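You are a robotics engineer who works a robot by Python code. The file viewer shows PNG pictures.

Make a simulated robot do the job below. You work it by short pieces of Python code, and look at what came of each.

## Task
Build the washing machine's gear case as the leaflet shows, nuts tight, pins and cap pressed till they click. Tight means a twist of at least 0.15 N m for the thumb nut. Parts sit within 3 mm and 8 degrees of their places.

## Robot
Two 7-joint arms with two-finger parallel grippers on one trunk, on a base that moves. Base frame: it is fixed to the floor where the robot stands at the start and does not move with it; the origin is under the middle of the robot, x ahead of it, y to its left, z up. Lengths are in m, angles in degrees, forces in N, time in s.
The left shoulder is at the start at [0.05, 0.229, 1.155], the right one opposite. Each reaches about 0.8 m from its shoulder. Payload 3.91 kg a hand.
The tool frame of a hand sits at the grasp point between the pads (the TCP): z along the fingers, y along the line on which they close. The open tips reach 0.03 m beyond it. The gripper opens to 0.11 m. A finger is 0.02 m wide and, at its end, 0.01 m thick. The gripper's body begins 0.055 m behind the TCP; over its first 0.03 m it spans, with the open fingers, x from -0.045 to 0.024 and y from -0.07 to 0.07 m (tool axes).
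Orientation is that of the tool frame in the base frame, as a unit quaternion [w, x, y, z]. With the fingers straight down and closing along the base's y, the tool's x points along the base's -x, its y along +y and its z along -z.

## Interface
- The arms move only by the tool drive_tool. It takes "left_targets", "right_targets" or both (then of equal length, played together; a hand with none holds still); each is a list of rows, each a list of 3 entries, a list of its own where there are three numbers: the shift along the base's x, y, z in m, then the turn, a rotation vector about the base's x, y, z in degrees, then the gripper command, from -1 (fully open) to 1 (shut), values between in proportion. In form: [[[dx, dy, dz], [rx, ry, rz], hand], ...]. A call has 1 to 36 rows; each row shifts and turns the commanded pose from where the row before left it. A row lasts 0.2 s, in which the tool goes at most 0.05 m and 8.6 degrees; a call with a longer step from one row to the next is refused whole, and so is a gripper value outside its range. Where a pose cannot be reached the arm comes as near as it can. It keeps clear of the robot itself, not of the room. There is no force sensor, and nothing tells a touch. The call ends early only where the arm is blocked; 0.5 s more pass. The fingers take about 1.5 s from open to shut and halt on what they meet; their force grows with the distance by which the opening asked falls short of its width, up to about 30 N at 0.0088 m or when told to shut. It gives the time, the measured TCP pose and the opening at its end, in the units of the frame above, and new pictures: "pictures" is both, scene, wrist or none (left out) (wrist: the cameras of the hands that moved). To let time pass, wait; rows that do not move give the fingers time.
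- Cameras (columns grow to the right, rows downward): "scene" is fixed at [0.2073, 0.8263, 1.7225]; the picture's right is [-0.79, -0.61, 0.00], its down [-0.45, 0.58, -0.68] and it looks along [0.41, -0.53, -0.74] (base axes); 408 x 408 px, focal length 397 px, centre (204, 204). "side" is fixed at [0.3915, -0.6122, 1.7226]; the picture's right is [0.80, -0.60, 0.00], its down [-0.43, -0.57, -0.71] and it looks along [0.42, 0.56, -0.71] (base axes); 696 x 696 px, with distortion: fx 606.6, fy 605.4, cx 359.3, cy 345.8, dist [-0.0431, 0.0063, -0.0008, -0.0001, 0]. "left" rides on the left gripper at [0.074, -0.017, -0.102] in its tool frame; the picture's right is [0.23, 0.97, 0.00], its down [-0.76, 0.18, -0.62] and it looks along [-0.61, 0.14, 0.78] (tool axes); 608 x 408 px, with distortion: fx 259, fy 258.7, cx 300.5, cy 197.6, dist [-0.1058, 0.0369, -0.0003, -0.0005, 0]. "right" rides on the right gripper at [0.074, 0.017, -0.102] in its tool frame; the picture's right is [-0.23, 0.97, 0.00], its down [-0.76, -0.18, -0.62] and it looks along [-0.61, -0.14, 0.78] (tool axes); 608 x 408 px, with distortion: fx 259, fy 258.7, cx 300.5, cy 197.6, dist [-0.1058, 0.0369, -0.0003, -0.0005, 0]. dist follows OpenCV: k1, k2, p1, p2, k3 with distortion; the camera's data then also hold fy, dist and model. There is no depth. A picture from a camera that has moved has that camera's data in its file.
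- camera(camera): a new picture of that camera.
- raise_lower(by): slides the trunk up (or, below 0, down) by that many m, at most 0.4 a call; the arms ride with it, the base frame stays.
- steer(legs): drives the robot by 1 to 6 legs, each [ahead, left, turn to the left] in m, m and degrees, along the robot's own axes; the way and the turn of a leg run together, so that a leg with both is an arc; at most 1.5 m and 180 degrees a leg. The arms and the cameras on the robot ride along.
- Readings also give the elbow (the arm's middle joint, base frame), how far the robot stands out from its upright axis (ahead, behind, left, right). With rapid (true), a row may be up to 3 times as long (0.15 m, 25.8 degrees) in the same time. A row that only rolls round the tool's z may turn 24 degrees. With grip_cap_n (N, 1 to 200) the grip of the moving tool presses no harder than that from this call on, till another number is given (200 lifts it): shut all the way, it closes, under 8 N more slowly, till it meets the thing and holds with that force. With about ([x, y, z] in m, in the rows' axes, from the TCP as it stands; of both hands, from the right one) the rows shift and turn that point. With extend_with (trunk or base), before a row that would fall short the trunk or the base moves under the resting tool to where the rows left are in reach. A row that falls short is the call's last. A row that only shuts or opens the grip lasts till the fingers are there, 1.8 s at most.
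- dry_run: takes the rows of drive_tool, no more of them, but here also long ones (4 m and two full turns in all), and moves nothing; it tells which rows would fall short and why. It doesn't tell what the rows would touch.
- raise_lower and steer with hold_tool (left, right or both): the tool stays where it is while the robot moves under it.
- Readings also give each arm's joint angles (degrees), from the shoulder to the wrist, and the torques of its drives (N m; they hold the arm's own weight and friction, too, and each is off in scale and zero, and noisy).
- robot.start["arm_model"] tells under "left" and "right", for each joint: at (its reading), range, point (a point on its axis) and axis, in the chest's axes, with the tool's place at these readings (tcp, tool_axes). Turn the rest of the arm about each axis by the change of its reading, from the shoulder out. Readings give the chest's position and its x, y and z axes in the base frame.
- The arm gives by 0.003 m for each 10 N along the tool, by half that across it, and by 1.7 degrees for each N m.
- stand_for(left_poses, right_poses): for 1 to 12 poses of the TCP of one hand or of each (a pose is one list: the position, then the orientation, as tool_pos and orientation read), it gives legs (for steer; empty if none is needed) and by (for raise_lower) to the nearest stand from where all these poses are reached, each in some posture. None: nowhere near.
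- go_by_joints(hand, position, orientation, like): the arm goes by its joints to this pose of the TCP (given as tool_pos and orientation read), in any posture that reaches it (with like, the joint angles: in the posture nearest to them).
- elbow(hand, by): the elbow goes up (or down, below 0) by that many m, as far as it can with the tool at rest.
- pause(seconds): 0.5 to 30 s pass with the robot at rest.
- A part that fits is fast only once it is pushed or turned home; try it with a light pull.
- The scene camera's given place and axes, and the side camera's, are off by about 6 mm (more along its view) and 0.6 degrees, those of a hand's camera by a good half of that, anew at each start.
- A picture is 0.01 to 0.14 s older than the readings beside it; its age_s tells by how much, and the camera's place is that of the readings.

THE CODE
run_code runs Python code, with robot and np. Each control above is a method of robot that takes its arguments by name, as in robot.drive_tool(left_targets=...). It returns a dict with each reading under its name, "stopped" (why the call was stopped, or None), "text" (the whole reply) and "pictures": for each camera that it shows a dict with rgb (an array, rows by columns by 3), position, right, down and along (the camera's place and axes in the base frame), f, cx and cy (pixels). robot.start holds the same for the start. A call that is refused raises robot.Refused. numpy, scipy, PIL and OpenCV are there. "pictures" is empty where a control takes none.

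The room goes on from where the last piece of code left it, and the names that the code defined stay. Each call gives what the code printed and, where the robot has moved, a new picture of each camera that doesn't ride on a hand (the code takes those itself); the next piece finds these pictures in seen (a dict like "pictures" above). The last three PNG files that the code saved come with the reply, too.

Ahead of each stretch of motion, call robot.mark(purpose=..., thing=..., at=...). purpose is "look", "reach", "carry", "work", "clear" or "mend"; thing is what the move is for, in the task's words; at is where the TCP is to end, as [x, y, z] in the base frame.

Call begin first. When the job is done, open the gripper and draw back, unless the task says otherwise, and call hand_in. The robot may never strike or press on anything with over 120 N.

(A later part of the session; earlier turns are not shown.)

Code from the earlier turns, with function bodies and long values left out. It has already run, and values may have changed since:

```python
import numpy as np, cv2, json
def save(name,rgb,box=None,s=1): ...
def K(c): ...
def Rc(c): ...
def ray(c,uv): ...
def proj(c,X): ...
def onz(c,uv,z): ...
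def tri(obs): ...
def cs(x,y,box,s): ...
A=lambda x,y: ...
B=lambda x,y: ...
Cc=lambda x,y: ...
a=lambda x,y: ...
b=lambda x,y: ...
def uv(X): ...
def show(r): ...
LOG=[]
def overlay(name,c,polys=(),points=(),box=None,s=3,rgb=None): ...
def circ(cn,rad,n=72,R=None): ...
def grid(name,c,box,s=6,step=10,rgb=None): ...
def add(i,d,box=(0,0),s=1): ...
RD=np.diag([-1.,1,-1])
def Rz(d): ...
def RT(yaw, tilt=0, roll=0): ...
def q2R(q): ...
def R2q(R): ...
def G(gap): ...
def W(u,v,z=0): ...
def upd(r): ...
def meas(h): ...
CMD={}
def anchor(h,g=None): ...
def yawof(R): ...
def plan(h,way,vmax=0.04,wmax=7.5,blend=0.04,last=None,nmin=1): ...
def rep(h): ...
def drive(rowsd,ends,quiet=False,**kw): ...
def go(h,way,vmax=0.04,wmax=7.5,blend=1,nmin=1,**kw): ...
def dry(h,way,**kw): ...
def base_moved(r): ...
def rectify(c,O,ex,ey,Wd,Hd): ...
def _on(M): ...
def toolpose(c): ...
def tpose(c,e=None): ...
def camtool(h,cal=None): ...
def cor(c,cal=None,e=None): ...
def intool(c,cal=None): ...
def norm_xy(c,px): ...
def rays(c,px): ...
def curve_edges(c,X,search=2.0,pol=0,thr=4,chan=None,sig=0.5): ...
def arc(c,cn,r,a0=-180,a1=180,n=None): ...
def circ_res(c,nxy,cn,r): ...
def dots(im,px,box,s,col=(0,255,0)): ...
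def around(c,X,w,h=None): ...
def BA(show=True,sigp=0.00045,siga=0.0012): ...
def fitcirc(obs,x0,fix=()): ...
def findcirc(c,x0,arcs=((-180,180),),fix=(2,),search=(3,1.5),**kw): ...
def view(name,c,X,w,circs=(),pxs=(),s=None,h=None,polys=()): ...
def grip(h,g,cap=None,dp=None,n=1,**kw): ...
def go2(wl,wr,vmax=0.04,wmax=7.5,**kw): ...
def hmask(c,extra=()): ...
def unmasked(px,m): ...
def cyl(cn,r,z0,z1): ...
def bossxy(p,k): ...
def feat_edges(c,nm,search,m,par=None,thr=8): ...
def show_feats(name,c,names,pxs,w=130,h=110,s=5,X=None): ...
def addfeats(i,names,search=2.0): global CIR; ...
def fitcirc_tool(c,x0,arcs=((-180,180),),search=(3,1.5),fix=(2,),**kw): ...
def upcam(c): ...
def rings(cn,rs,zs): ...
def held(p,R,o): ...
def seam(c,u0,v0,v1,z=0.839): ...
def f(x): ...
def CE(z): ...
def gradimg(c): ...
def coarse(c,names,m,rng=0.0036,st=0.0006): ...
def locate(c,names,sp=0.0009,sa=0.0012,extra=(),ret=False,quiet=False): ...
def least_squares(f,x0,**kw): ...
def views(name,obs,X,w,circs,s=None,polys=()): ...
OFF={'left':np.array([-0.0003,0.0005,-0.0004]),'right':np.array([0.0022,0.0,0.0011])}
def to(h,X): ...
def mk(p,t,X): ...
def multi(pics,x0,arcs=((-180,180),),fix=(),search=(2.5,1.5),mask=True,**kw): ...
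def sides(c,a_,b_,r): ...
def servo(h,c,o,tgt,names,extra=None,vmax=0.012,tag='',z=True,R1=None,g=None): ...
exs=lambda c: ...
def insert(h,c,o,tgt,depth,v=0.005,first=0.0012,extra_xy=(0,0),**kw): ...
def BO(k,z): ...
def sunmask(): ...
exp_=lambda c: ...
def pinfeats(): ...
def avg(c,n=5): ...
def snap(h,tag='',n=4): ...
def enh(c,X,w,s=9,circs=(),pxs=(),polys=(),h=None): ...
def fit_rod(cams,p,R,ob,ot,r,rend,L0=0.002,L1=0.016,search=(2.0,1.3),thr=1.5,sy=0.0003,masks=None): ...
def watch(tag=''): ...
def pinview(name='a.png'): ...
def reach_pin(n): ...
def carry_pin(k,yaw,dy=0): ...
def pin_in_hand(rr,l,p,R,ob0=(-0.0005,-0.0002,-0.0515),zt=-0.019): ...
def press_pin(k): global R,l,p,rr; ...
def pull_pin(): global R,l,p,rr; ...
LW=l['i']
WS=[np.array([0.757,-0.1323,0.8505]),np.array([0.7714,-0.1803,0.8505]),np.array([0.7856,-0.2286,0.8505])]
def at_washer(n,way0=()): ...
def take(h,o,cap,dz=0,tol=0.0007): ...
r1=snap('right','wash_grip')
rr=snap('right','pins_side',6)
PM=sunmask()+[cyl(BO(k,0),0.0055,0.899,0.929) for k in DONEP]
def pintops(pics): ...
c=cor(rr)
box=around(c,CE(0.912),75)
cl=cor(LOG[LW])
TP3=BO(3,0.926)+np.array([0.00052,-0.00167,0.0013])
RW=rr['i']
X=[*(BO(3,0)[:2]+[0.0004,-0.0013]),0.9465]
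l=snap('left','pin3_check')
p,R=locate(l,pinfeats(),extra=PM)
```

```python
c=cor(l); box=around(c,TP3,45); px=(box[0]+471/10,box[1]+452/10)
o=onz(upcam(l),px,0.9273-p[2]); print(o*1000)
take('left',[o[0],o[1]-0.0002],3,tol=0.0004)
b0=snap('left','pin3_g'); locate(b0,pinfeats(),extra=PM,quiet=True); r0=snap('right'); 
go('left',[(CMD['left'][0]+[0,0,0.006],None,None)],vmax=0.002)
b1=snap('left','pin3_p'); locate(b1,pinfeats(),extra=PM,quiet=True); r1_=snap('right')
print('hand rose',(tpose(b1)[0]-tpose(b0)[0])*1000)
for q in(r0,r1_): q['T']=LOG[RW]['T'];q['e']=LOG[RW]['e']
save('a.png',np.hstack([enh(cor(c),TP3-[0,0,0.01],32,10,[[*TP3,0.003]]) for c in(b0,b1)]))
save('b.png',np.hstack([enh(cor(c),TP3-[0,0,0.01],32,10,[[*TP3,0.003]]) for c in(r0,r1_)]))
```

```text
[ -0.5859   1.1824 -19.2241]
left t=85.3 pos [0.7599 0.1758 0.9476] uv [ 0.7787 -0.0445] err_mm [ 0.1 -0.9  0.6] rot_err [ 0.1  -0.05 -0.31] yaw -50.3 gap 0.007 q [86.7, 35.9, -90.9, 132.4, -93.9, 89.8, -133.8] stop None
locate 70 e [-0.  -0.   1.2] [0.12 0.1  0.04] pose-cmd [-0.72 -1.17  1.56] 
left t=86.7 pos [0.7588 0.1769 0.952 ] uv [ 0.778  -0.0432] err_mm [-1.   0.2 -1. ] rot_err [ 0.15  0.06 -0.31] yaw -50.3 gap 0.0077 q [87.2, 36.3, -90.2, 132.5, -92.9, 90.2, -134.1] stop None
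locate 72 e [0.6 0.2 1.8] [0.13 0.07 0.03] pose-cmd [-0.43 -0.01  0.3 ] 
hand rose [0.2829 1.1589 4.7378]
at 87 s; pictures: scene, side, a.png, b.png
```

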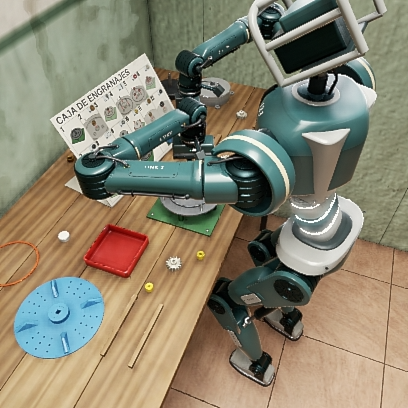

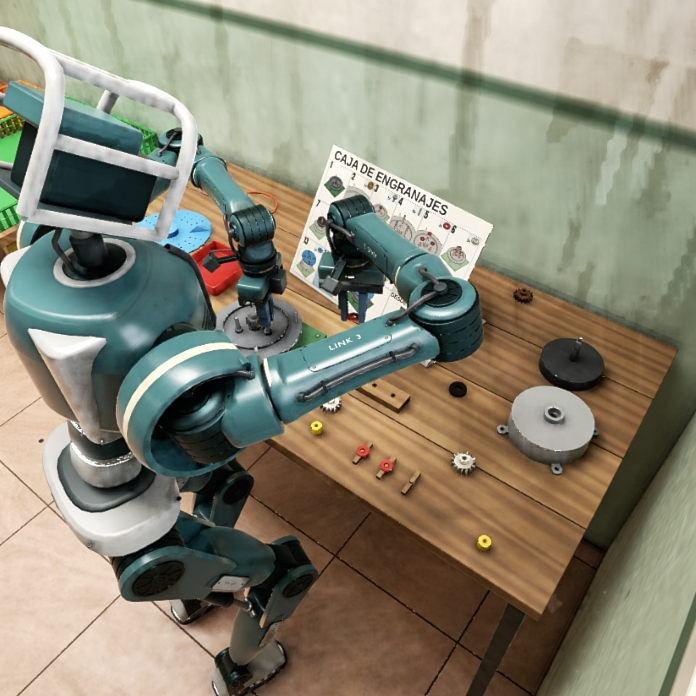

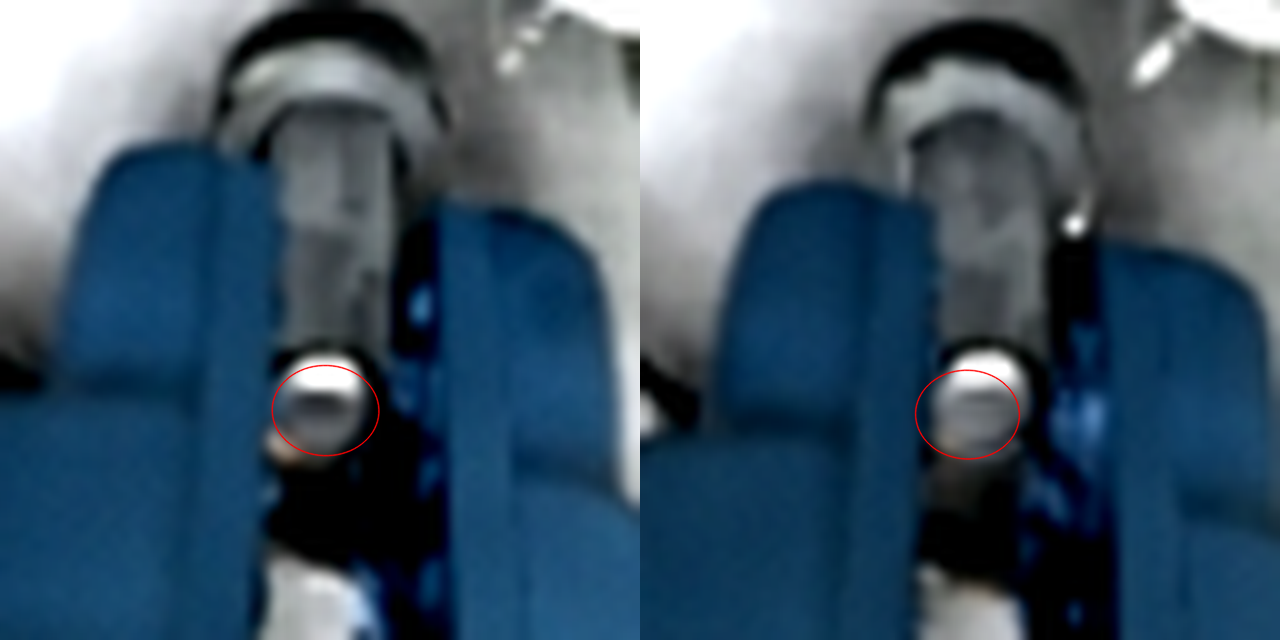

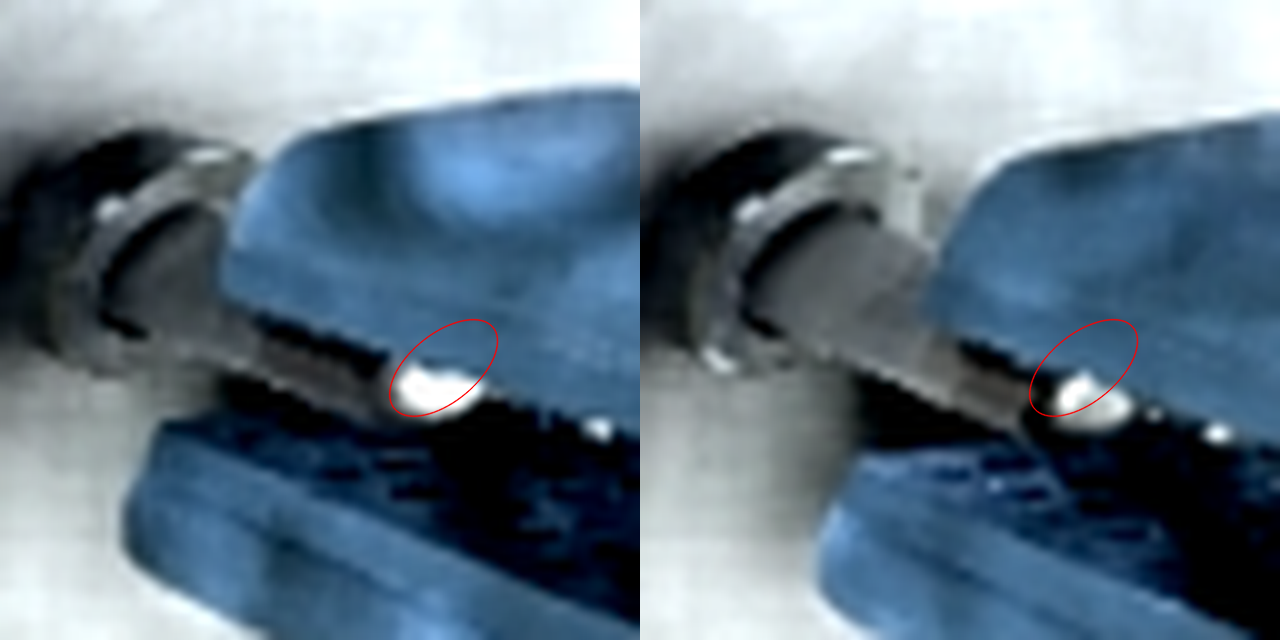

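```python
c=cor(b1); box=around(c,TP3-[0,0,0.01],32); X=onz(c,(box[0]+343/10,box[1]+412/10),0.9272); d=BO(3,0.9272)-X; print(d*1000)
go('left',[(CMD['left'][0]+[d[0],d[1],-0.0005],None,None)],vmax=0.002,grip_cap_n=12,quiet=True)
mk('clear','pin',W(0.86,0.16,1.0))
grip('left',G(0.018),cap=40,quiet=True)
WATCHL=W(0.86,0.16,1.0)
go('left',[(CMD['left'][0]+[0,0,0.025],None,None),(WATCHL,RT(-21),G(0.04))],vmax=[0.02,0.04])
l=snap('left','watch',6); locate(l,pinfeats(),extra=PM); LW=l['i']
rr=snap('right','pins_side',6); locate(rr,pinfeats(),extra=PM,quiet=True)
for k in(1,2,3):
    x,e,px=findcirc(cor(l),[*BO(k,0.9268),0.0034],search=(3,2,1.3),pol=1); print(k,(x[:3]-BO(k,0.9268))*1000,x[3],e)
save('b.png',view(None,cor(rr),BO(3,0.915),40,[[*BO(k,0.9268),0.003] for k in(2,3)]+[[*BO(k,0.899),0.0044] for k in(2,3)],s=10))
```

```text
[-0.9436  0.864   0.    ]
left t=91.4 pos [0.7821 0.3962 1.0002] uv [0.8619 0.1608] err_mm [1.6 1.3 0.2] rot_err [-0.09  0.13 -0.09] yaw -21.1 gap 0.0396 q [90.1, 81.5, -82.5, 131.5, -84.7, 95.7, -150.8] stop None
locate 74 e [-0.7  0.5  0.4] [-0.06  0.07  0.03] pose-cmd [1.19 2.03 0.49] rim:91/-0.02 lip_i:50/0.01 lip_o:67/-0.13 boss1:9/0.19 boss2:10/-0.03
locate 75 e [-0.   0.2  0.2] [ 0.03  0.01 -0.02] pose-cmd [0.86 2.4  1.48] 
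1 [-0.5705  1.7716  0.    ] 0.0030405965370041785 0.5706487792631205
2 [-0.6216  1.1079  0.    ] 0.00277664384210188 0.4669014365513836
3 [-0.6015  0.7511  0.    ] 0.0030465335432126508 0.628729632135999
at 91 s; pictures: scene, side, b.png
```

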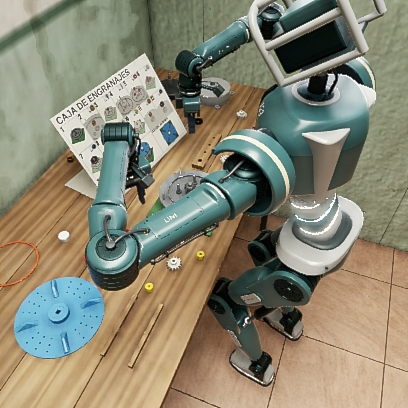

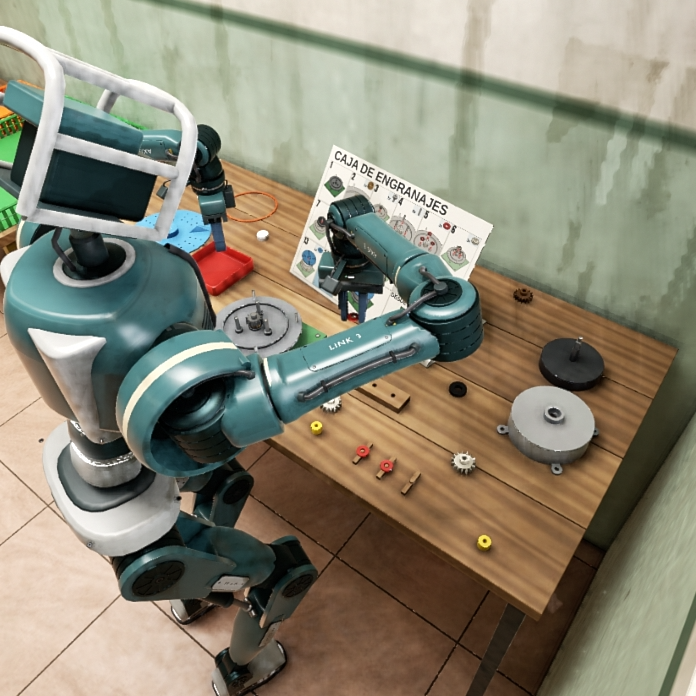

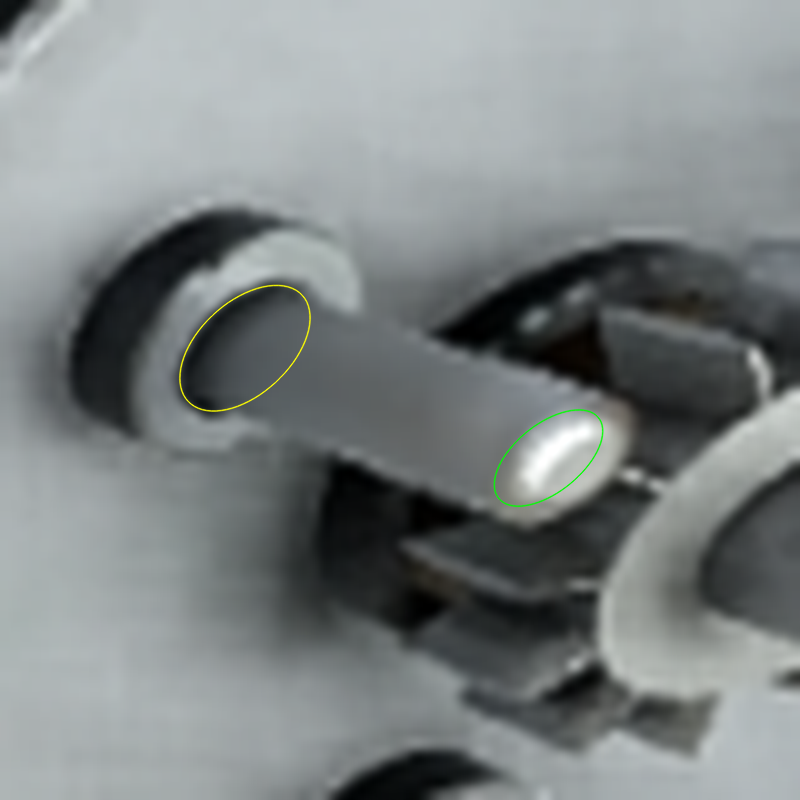

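```python
def washer_in_hand(c,zt=-0.025):
    x,e,px=fitcirc_tool(c,[0,0,zt,0.0111],arcs=[(125,235)],fix=(2,3),search=(4,2,1.3),chan=[1,-1,0],pol=0)
    h,e2,px2=fitcirc_tool(c,[*x[:3],0.0046],arcs=[(-100,100)],fix=(2,),search=(2,1.3),chan=[1,-1,0],pol=0)
    print('washer',x*1000,e,h*1000,e2); return h[:3],view(None,upcam(c),h[:3],30,[x,h],[px,px2],s=10)
ow,im=washer_in_hand(rr); save('b.png',im)
ZT=0.9268
exw=lambda c:PM+[cyl(c['tp'],0.0125,c['tp'][2]-0.029,c['tp'][2]-0.024)]+[cyl(BO(k,0),0.012,0.898,0.903) for k in DONEW]
DONEW=[]
def wfeats(): return ['rim','lip_i','lip_o']+[f'boss{k}' for k in(1,2,3) if k not in DONEW]
def over_pin(k,yaw,o,hz,way0=(),vm0=(),ex=None,feats=None):
    R1=RT(yaw); T=BO(k,ZT+hz)-R1@RD@o; OFF['right']=np.array([0.0008,0.001,0.0005])
    go('right',list(way0)+[(to('right',T+[0,0,0.018]),R1,None),(to('right',T),None,None)],vmax=list(vm0)+[0.04,0.012])
    rr=snap('right','over_pin'); p,R=locate(rr,(feats or wfeats)(),extra=(ex or exw)(rr),quiet=True); OFF['right']=p-rr['cp']
    print('off',((held(p,R,o)-BO(k,ZT+hz))*1000).round(2)); return rr,p,R
mk('carry','washer',BO(2,0.928))
rr,p,R=over_pin(2,44,ow-[0,0,0.003],0.012)
def topview(k,o,rin=0.0046,rout=0.011):
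    t=held(p,R,o); l=watch()
    save('a.png',np.hstack([enh(c,t-[0,0,0.005],32,10,[[*BO(k,ZT),0.003],[*t,rin],[*t,rout]]) for c in(cor(rr),cor(l))]))
topview(2,ow)
```

```text
washer [  0.6658  -0.4172 -25.      11.1   ] 0.21556642439520213 [  0.6429  -0.4876 -25.       4.8044] 0.16666918055294364
right t=93.5 pos [0.768  0.2325 0.9672] uv [0.8024 0.0076] err_mm [-3.  -0.8  0.9] rot_err [ 0.17  0.19 -0.06] yaw 43.9 gap 0.0209 q [101.7, -12.6, -98.6, 89.9, -78.3, 78.8, -123.4] stop None
locate 76 e [0.4 0.8 0.2] [-0.14  0.07  0.01] pose-cmd [-2.19  0.95  1.11] 
off [-3.05 -0.04  0.61]
at 94 s; pictures: scene, side, b.png, a.png
```

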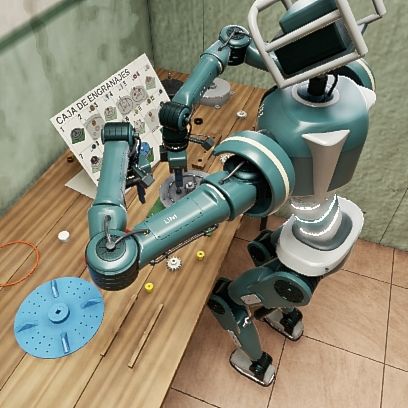

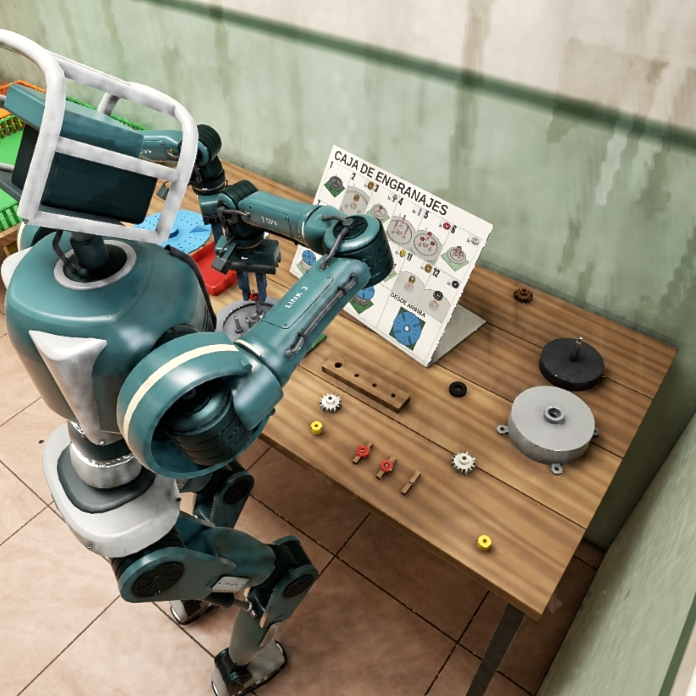

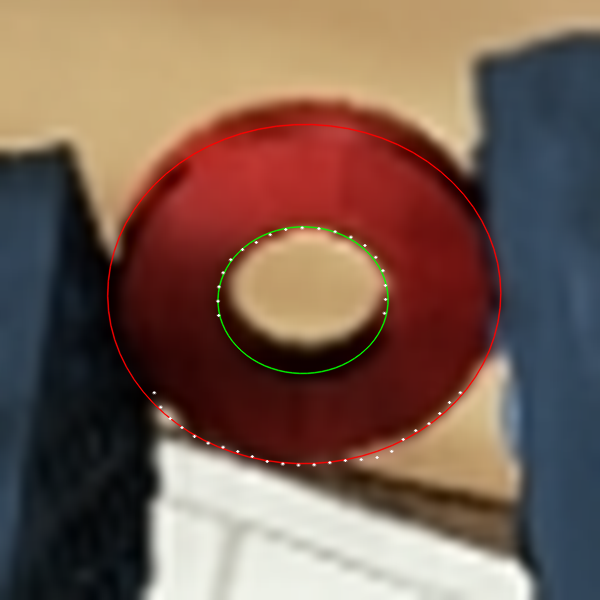

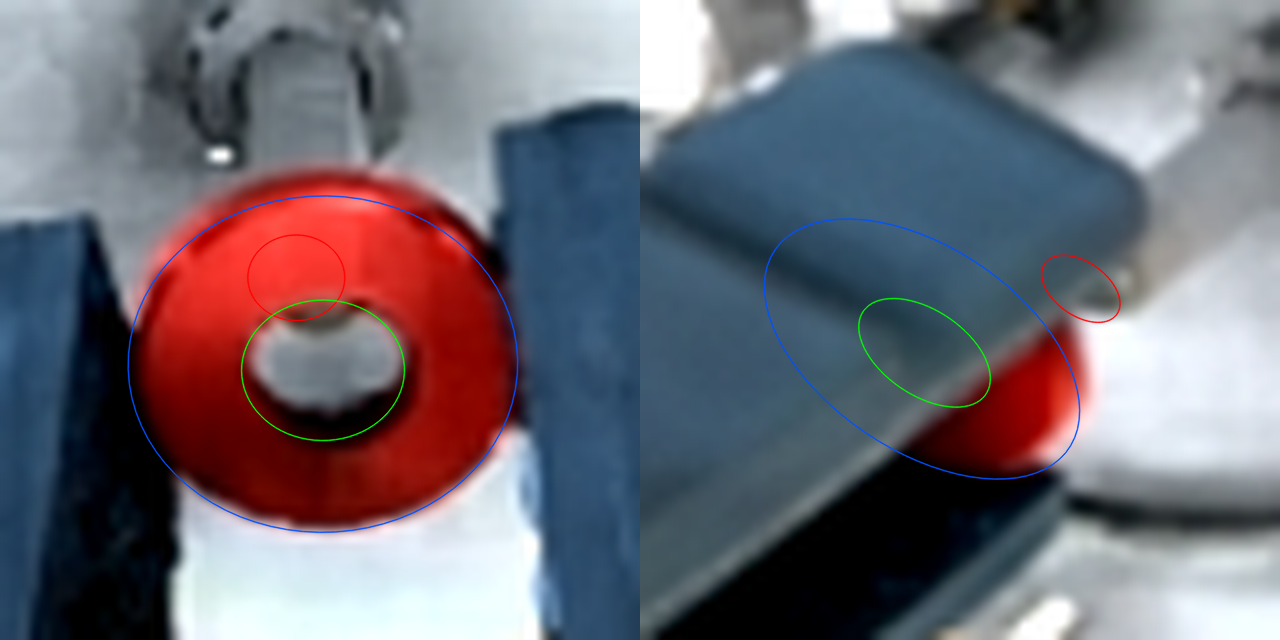

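```python
ow=np.array([0.0005,-0.0001,-0.025]); owb=ow-[0,0,0.003]
rr=servo('right',rr,owb,BO(2,ZT+0.002),wfeats(),exw); p,R=tpose(rr); topview(2,ow)
```

```text
locate 78 e [-0.   0.1  0.5] [-0.15  0.07 -0.  ] pose-cmd [-1.05  2.07  0.71] 
  off mm [ 1.15  1.15 -0.4 ] gap 0.0209 t 94.4
at 94 s; pictures: scene, side, a.png
```

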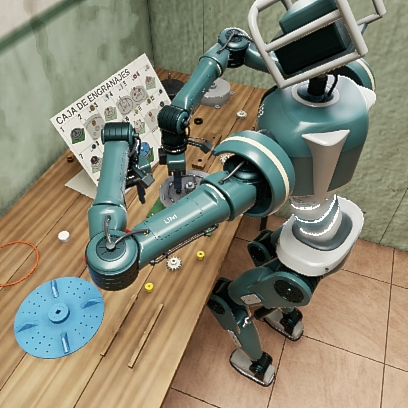

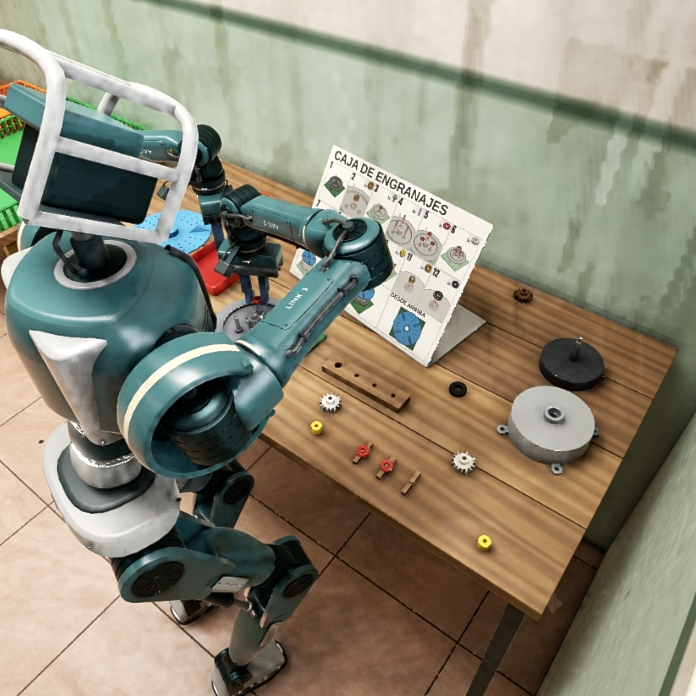

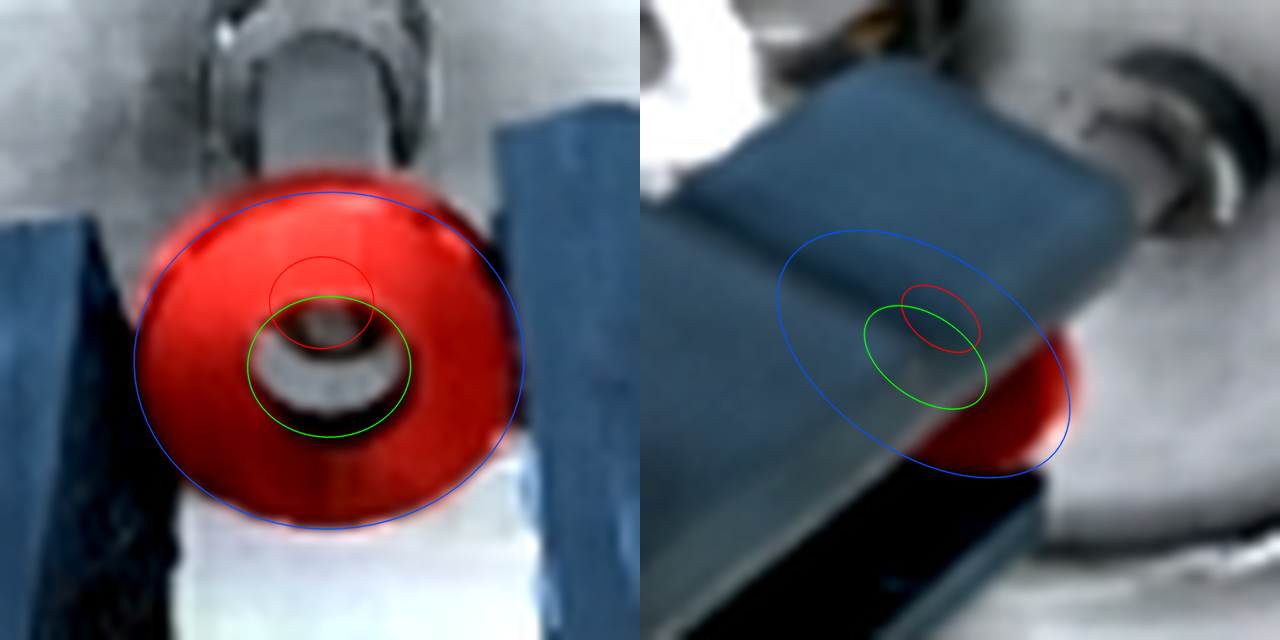

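```python
insert('right',rr,owb,BO(2,ZT),0.009,v=0.004,first=0.0002)
rr=snap('right','wash_on'); p,R=locate(rr,wfeats(),extra=exw(rr),quiet=True); print((held(p,R,owb)-BO(2,ZT))*1000); topview(2,ow)
```

```text
right t=95.7 pos [0.7721 0.2333 0.9467] uv [0.8065 0.0072] err_mm [-1.2  1.3  1.6] rot_err [ 0.21  0.09 -0.06] yaw 43.9 gap 0.0209 q [99.7, -12.9, -100.8, 89.4, -80.2, 77.0, -123.7] stop None
locate 80 e [0.2 0.5 0.2] [-0.11  0.08  0.02] pose-cmd [-0.27  1.83  1.12] 
[ 0.7345 -0.2424 -8.5899]
at 96 s; pictures: scene, side, a.png
```

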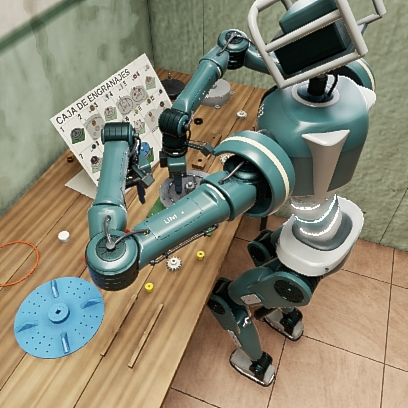

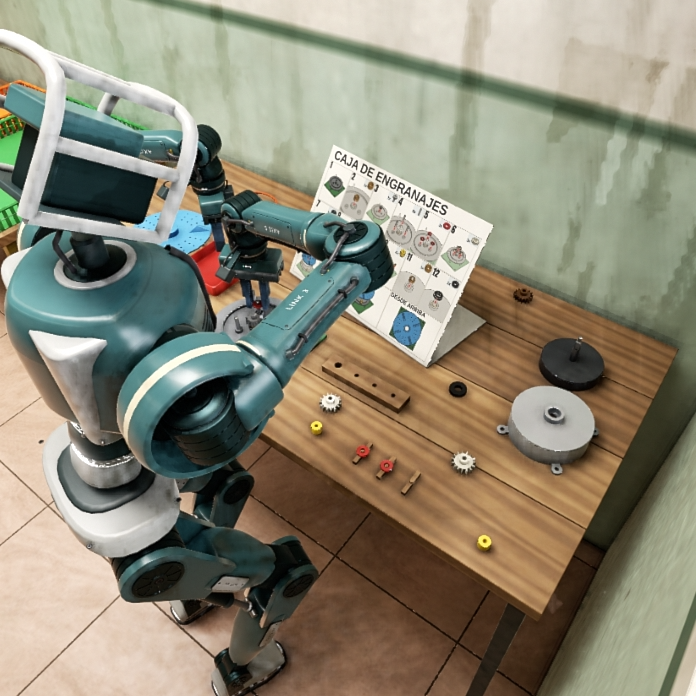

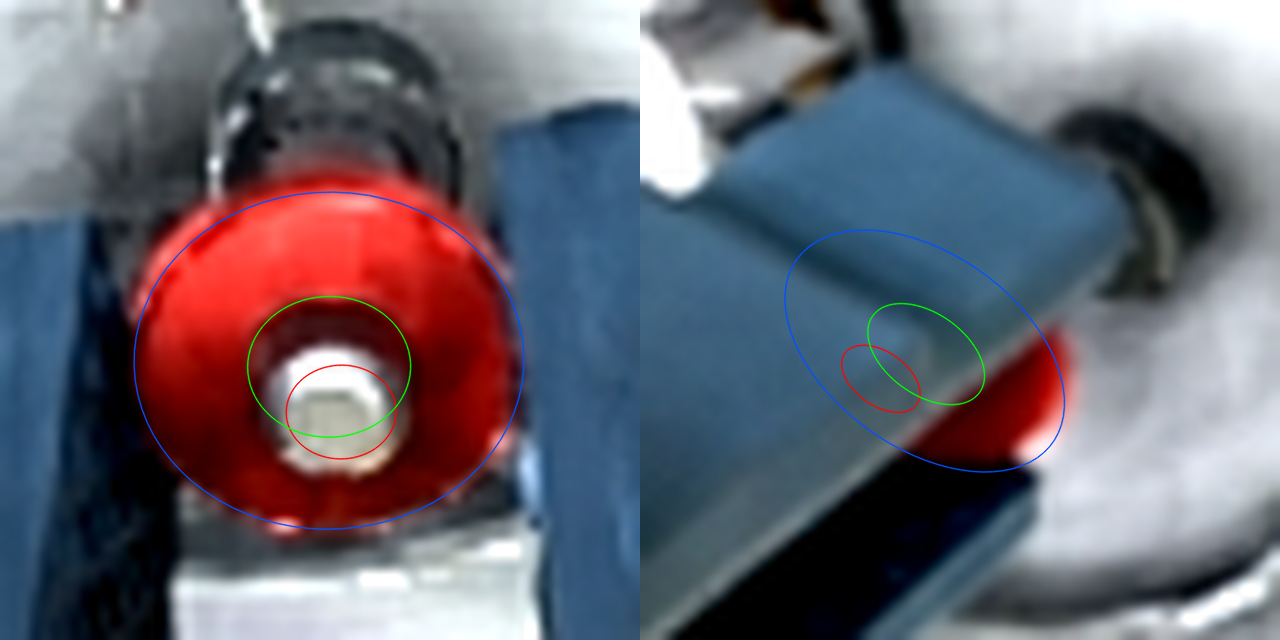

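```python
def next_washer(n,k):
    mk('clear','washer',CMD['right'][0]+[0,0,0.025])
    grip('right',G(0.030),quiet=True); DONEW.append(k)
    p0=CMD['right'][0]; y0=yawof(CMD['right'][1]); OFF['right']=np.array([0.001,0.001,0.0016]); Wn=WS[n]
    rr,o=at_washer(n,[(p0+[0,0,0.022],None,None),(to('right',[*(0.5*p0[:2]+0.5*Wn[:2]),0.975]),RT(0.5*(y0+16.5)),G(0.036)),(to('right',[*Wn[:2],0.93]),RT(16.5),None)])
    l=watch(); save('b.png',view(None,cor(l),CE(0.91),70,[[*BO(j,0.902),0.011] for j in DONEW]+[[*BO(j,ZT),0.003] for j in(1,2,3)],s=6))
    return rr,o
rr,o=next_washer(1,2)
```

```text
right t=100.0 pos [ 0.771  -0.1802  0.8742] uv [ 0.6894 -0.3894] err_mm [0.6 1.1 1. ] rot_err [0.  0.  0.3] yaw 16.8 gap 0.0353 q [98.5, 68.7, -121.4, 133.4, -104.3, 71.0, -130.5] stop None
[ 0.771  -0.1806  0.8505  0.0111] 0.13722103410663905 [ 0.7711 -0.1806  0.8505  0.0044] 0.2290557914709845 in tool [ -0.3007  -0.2589 -22.8423]
at 100 s; pictures: scene, side, a.png, b.png
```

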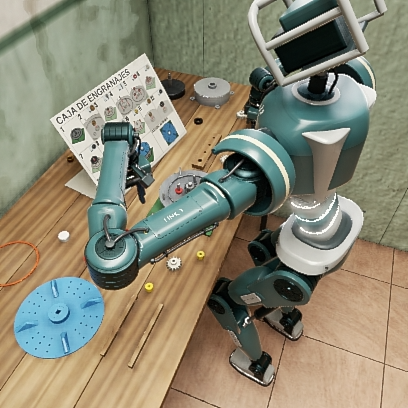

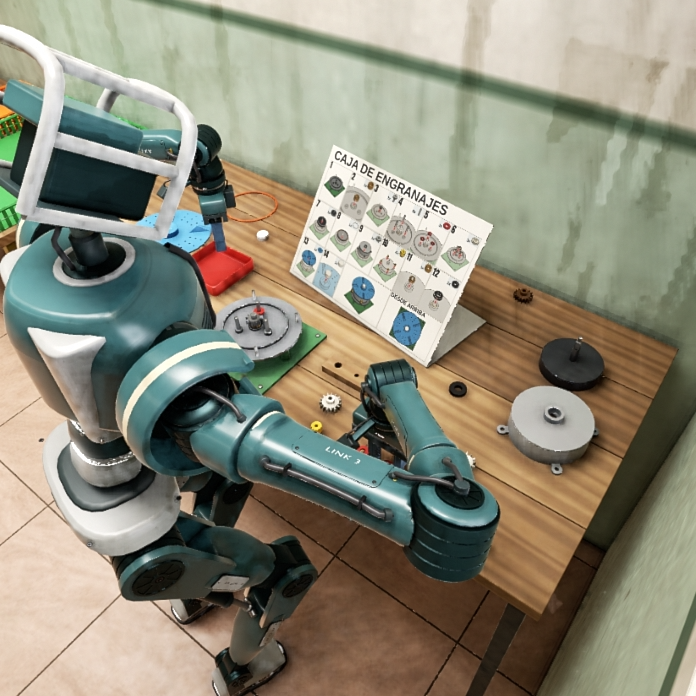

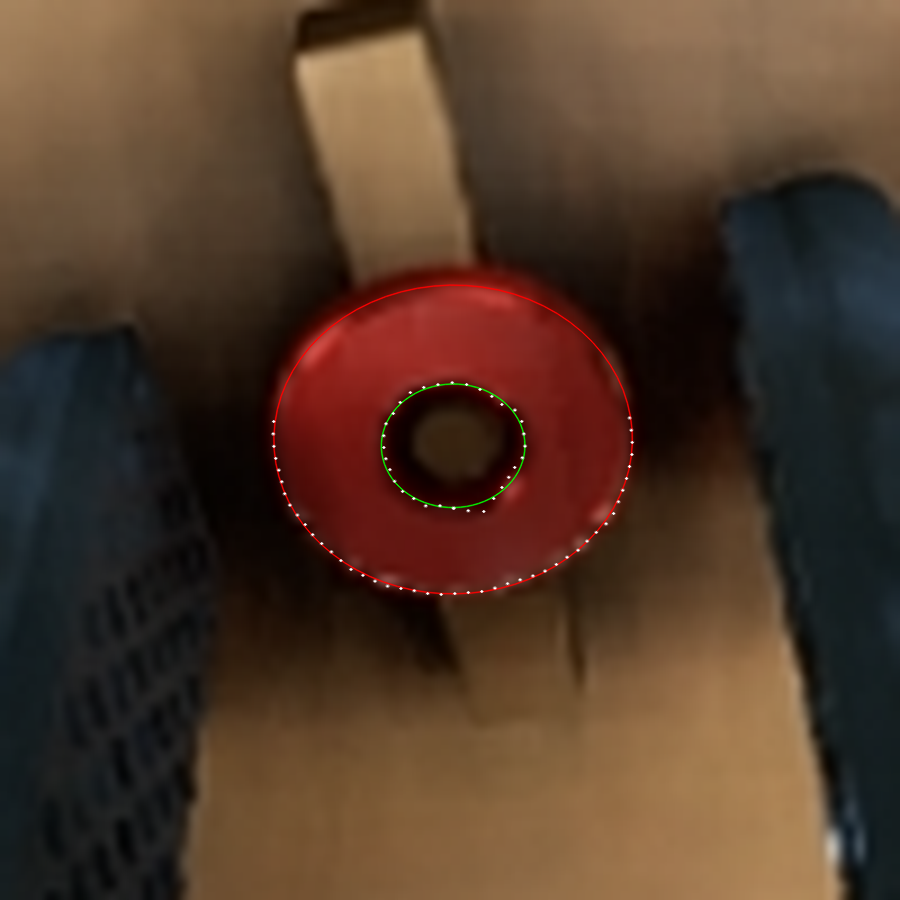

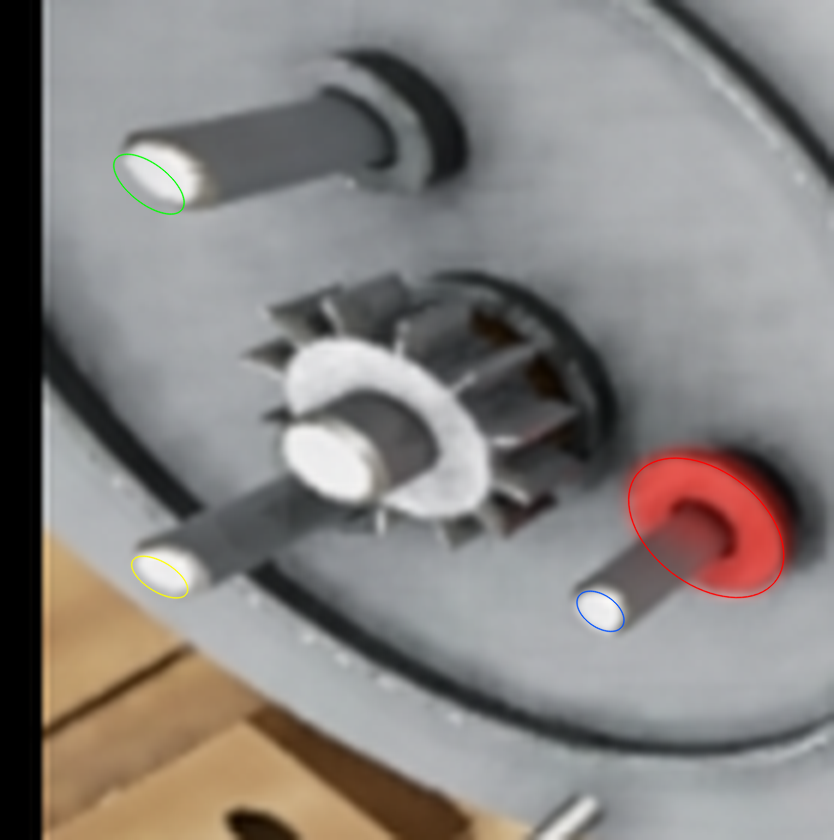

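```python
def carry_washer(k,yaw,o,dz=0):
    global ow,owb
    take('right',o,14,dz=dz); mk('carry','washer',BO(k,0.946)); p0=CMD['right'][0]; T=BO(k,0)
    ow=np.array([0,0,-0.0247]); owb=ow-[0,0,0.003]
    rr,p,R=over_pin(k,yaw,owb,0.028,[(p0+[0,0,0.015],None,None),(p0+[0.0,0.02,0.08],None,None),(np.r_[0.4*p0[:2]+0.6*T[:2],0.995],RT(0.5*(yaw+16.5)),None)],[0.01,0.035,0.04])
    ow,im=washer_in_hand(rr,-0.0247); ow[1]+=0.0003; owb=ow-[0,0,0.003]
    l=watch(); obs=[];ims=[im]
    for c in(cor(rr),cor(l)):
        x,e,px=findcirc(c,[*BO(k,ZT),0.0032],search=(3.5,2,1.3),pol=1); obs.append((c,proj(c,x[:3]))); ims.append(view(None,c,x[:3],30,[x,[*BO(k,ZT),0.003]],[px],s=10))
    X,e=tri(obs); print('pin top',((X-BO(k,ZT))*1000).round(2),e); save('a.png',np.hstack(ims)); return rr,p,R,X
rr,p,R,X=carry_washer(1,20,o,0.001)
```

```text
right t=101.5 pos [ 0.7699 -0.1805  0.8763] uv [ 0.6883 -0.3893] err_mm [-0.3  1.1  2.1] rot_err [ 0.02 -0.11  0.18] yaw 16.7 gap 0.0215 q [98.6, 69.0, -121.1, 133.9, -104.3, 71.3, -130.2] stop None
right t=105.4 pos [0.712  0.2182 0.9833] uv [0.7446 0.0096] err_mm [-3.7  1.5  1.3] rot_err [-0.11 -0.02  0.17] yaw 20.2 gap 0.0215 q [107.4, -12.3, -97.6, 101.0, -74.9, 76.1, -89.9] stop None
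locate 84 e [ 1.1  0.5 -0.4] [-0.01 -0.01 -0.  ] pose-cmd [-2.28  1.94  0.49] 
off [-3.12  0.88 -0.01]
washer [  1.9813   1.0924 -24.7     11.1   ] 0.9033103002192824 [  0.8685  -0.1705 -24.7      4.4685] 0.20727984661756266
pin top [-0.42  0.89 -1.01] [array([ 0.2, -0.5]), array([0.1, 0.6])]
at 105 s; pictures: scene, side, a.png
```

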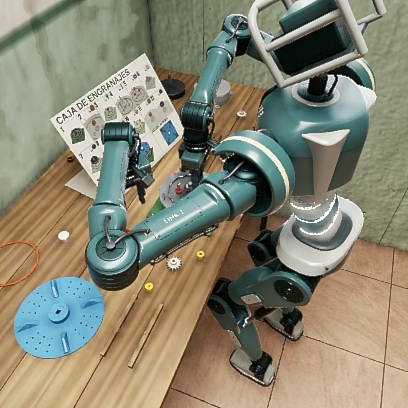

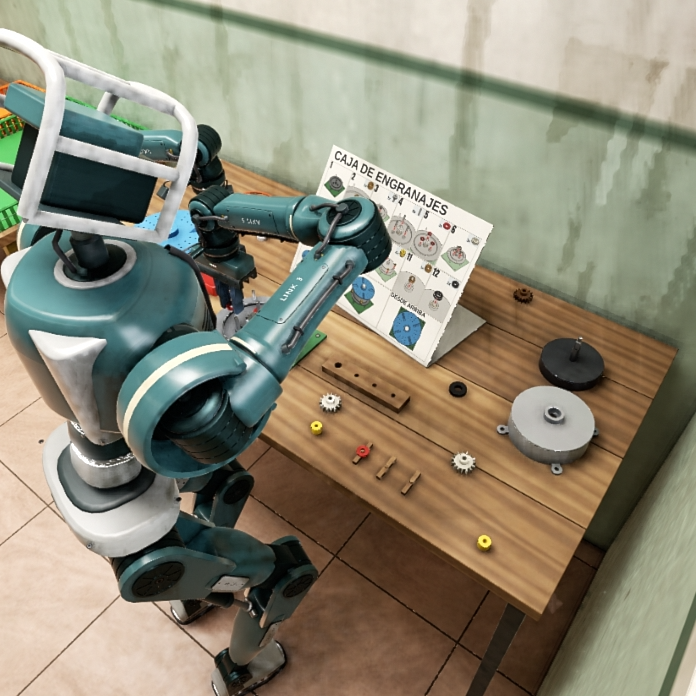

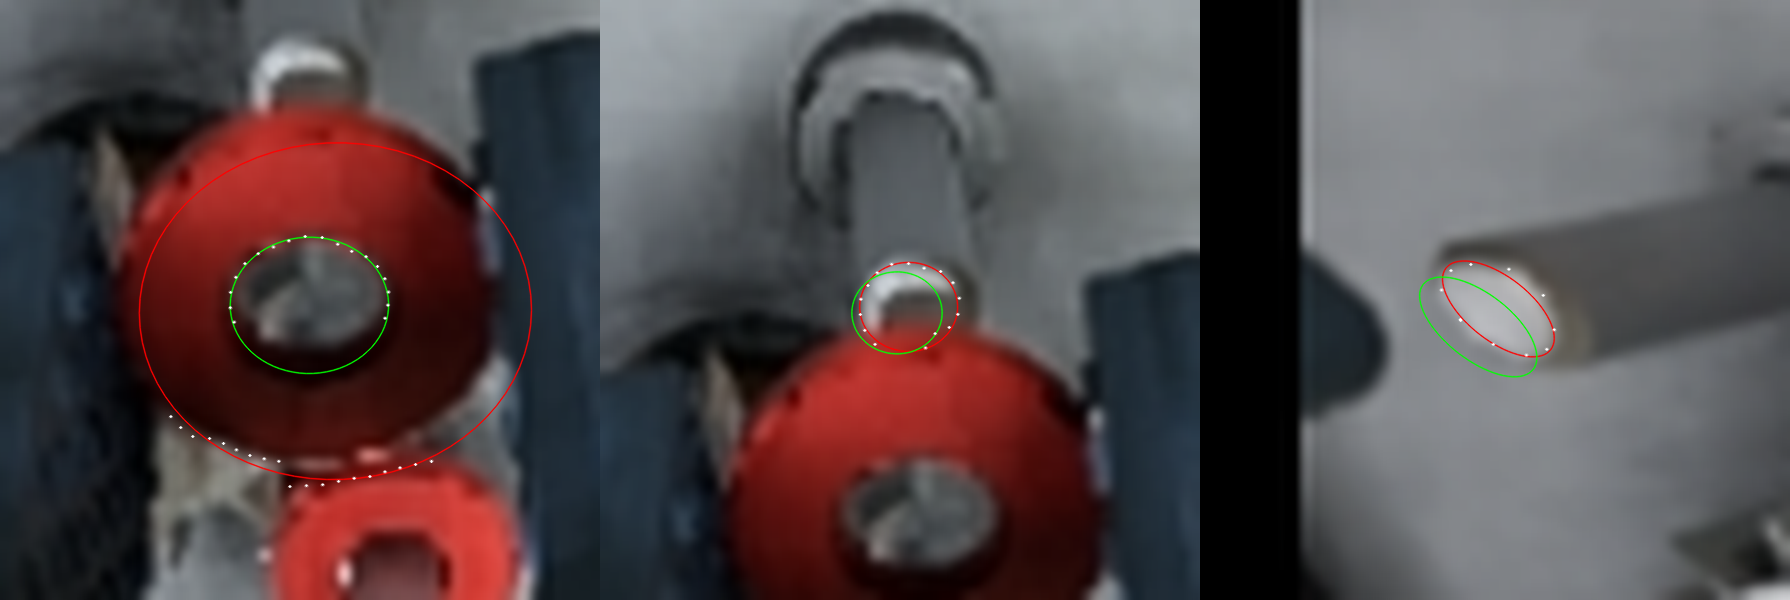

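```python
def thread_washer(k,T):
    global rr,p,R
    rr=servo('right',rr,owb,T+[0,0,0.0025],wfeats(),exw); p,R=tpose(rr)
    insert('right',rr,owb,T,0.008,v=0.004,first=0.0002,extra_xy=0.3*(BO(k,0)-T)[:2])
    rr=snap('right','wash_on'); p,R=locate(rr,wfeats(),extra=exw(rr),quiet=True); print((held(p,R,owb)-BO(k,ZT))*1000); topview(k,ow)
ow=np.array([0.00075,-0.0001,-0.0247]); owb=ow-[0,0,0.003]
thread_washer(1,BO(1,0.9262)+[-0.0004,0.0009,0])
```

```text
locate 86 e [-0.1 -0.3 -1.2] [-0.03 -0.04 -0.02] pose-cmd [-0.52  0.58 -0.05] 
  off mm [ 1.8  -1.35 -0.54] gap 0.0215 t 106.4
right t=107.9 pos [0.7159 0.2178 0.9484] uv [0.7483 0.0081] err_mm [-0.1  0.2  2.4] rot_err [-0.13  0.09  0.17] yaw 20.2 gap 0.0215 q [104.2, -13.5, -101.8, 100.4, -78.5, 73.0, -89.4] stop None
locate 87 e [ 0.   0.8 -0.3] [-0.04 -0.06 -0.02] pose-cmd [0.01 1.86 1.5 ] 
[ 0.2084  1.8568 -7.0468]
at 108 s; pictures: scene, side, a.png
```

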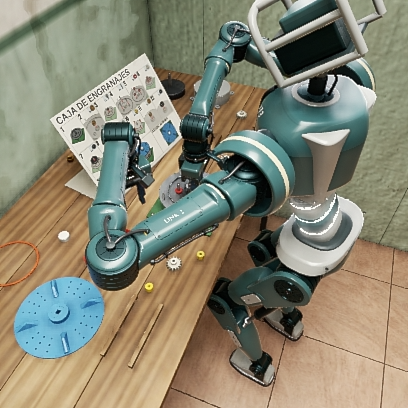

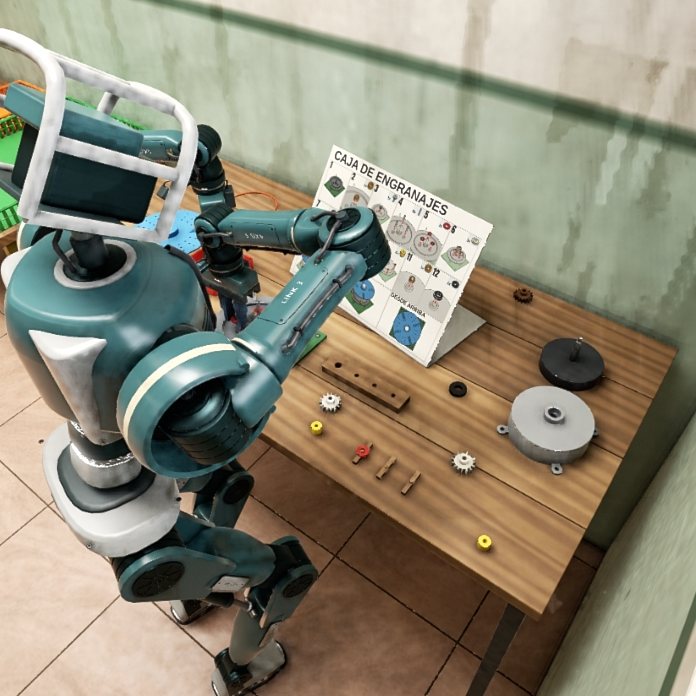

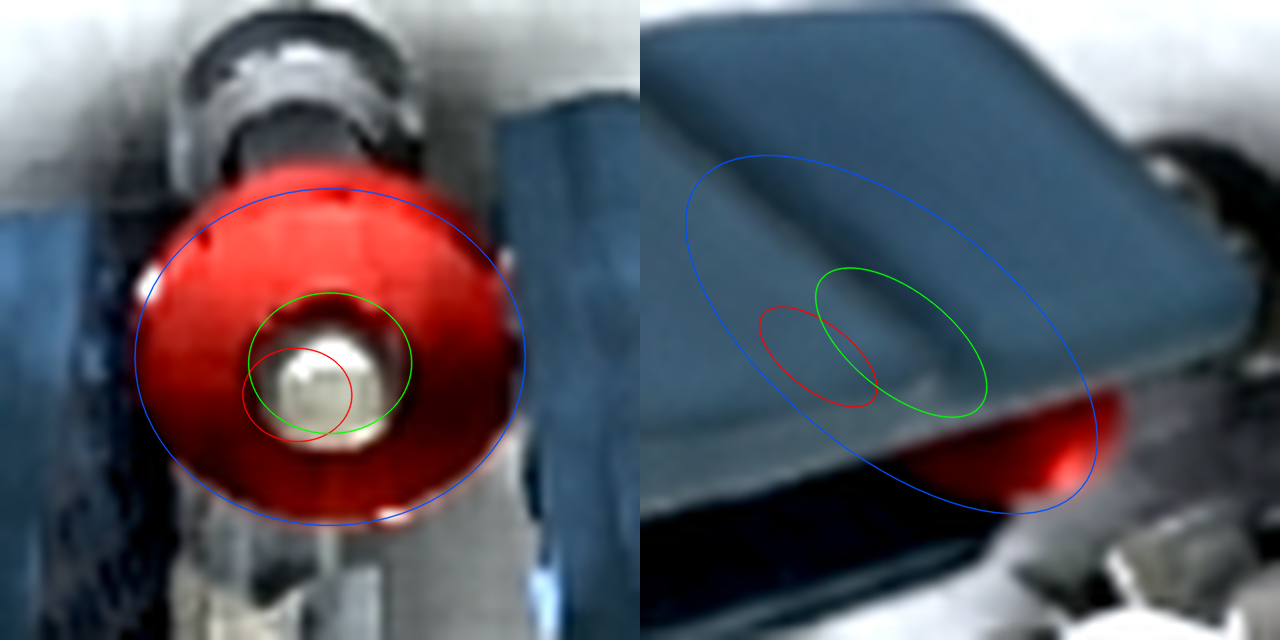

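```python
go('right',[(CMD['right'][0]+[0.0001,-0.0022,0],None,None)],vmax=0.002,quiet=True)
rr,o=next_washer(0,1)
```

```text
right t=112.3 pos [ 0.7533 -0.1322  0.8759] uv [ 0.6859 -0.3383] err_mm [-2.7  1.1  2.7] rot_err [ 0.02 -0.11  0.05] yaw 16.6 gap 0.0354 q [101.2, 57.9, -125.0, 137.3, -105.3, 68.6, -116.1] stop None
[ 0.7566 -0.133   0.8505  0.0111] 0.2315235524822832 [ 0.7569 -0.1329  0.8505  0.0048] 0.3298862139312354 in tool [  2.8977  -1.2494 -24.6303]
at 112 s; pictures: scene, side, a.png, b.png
```

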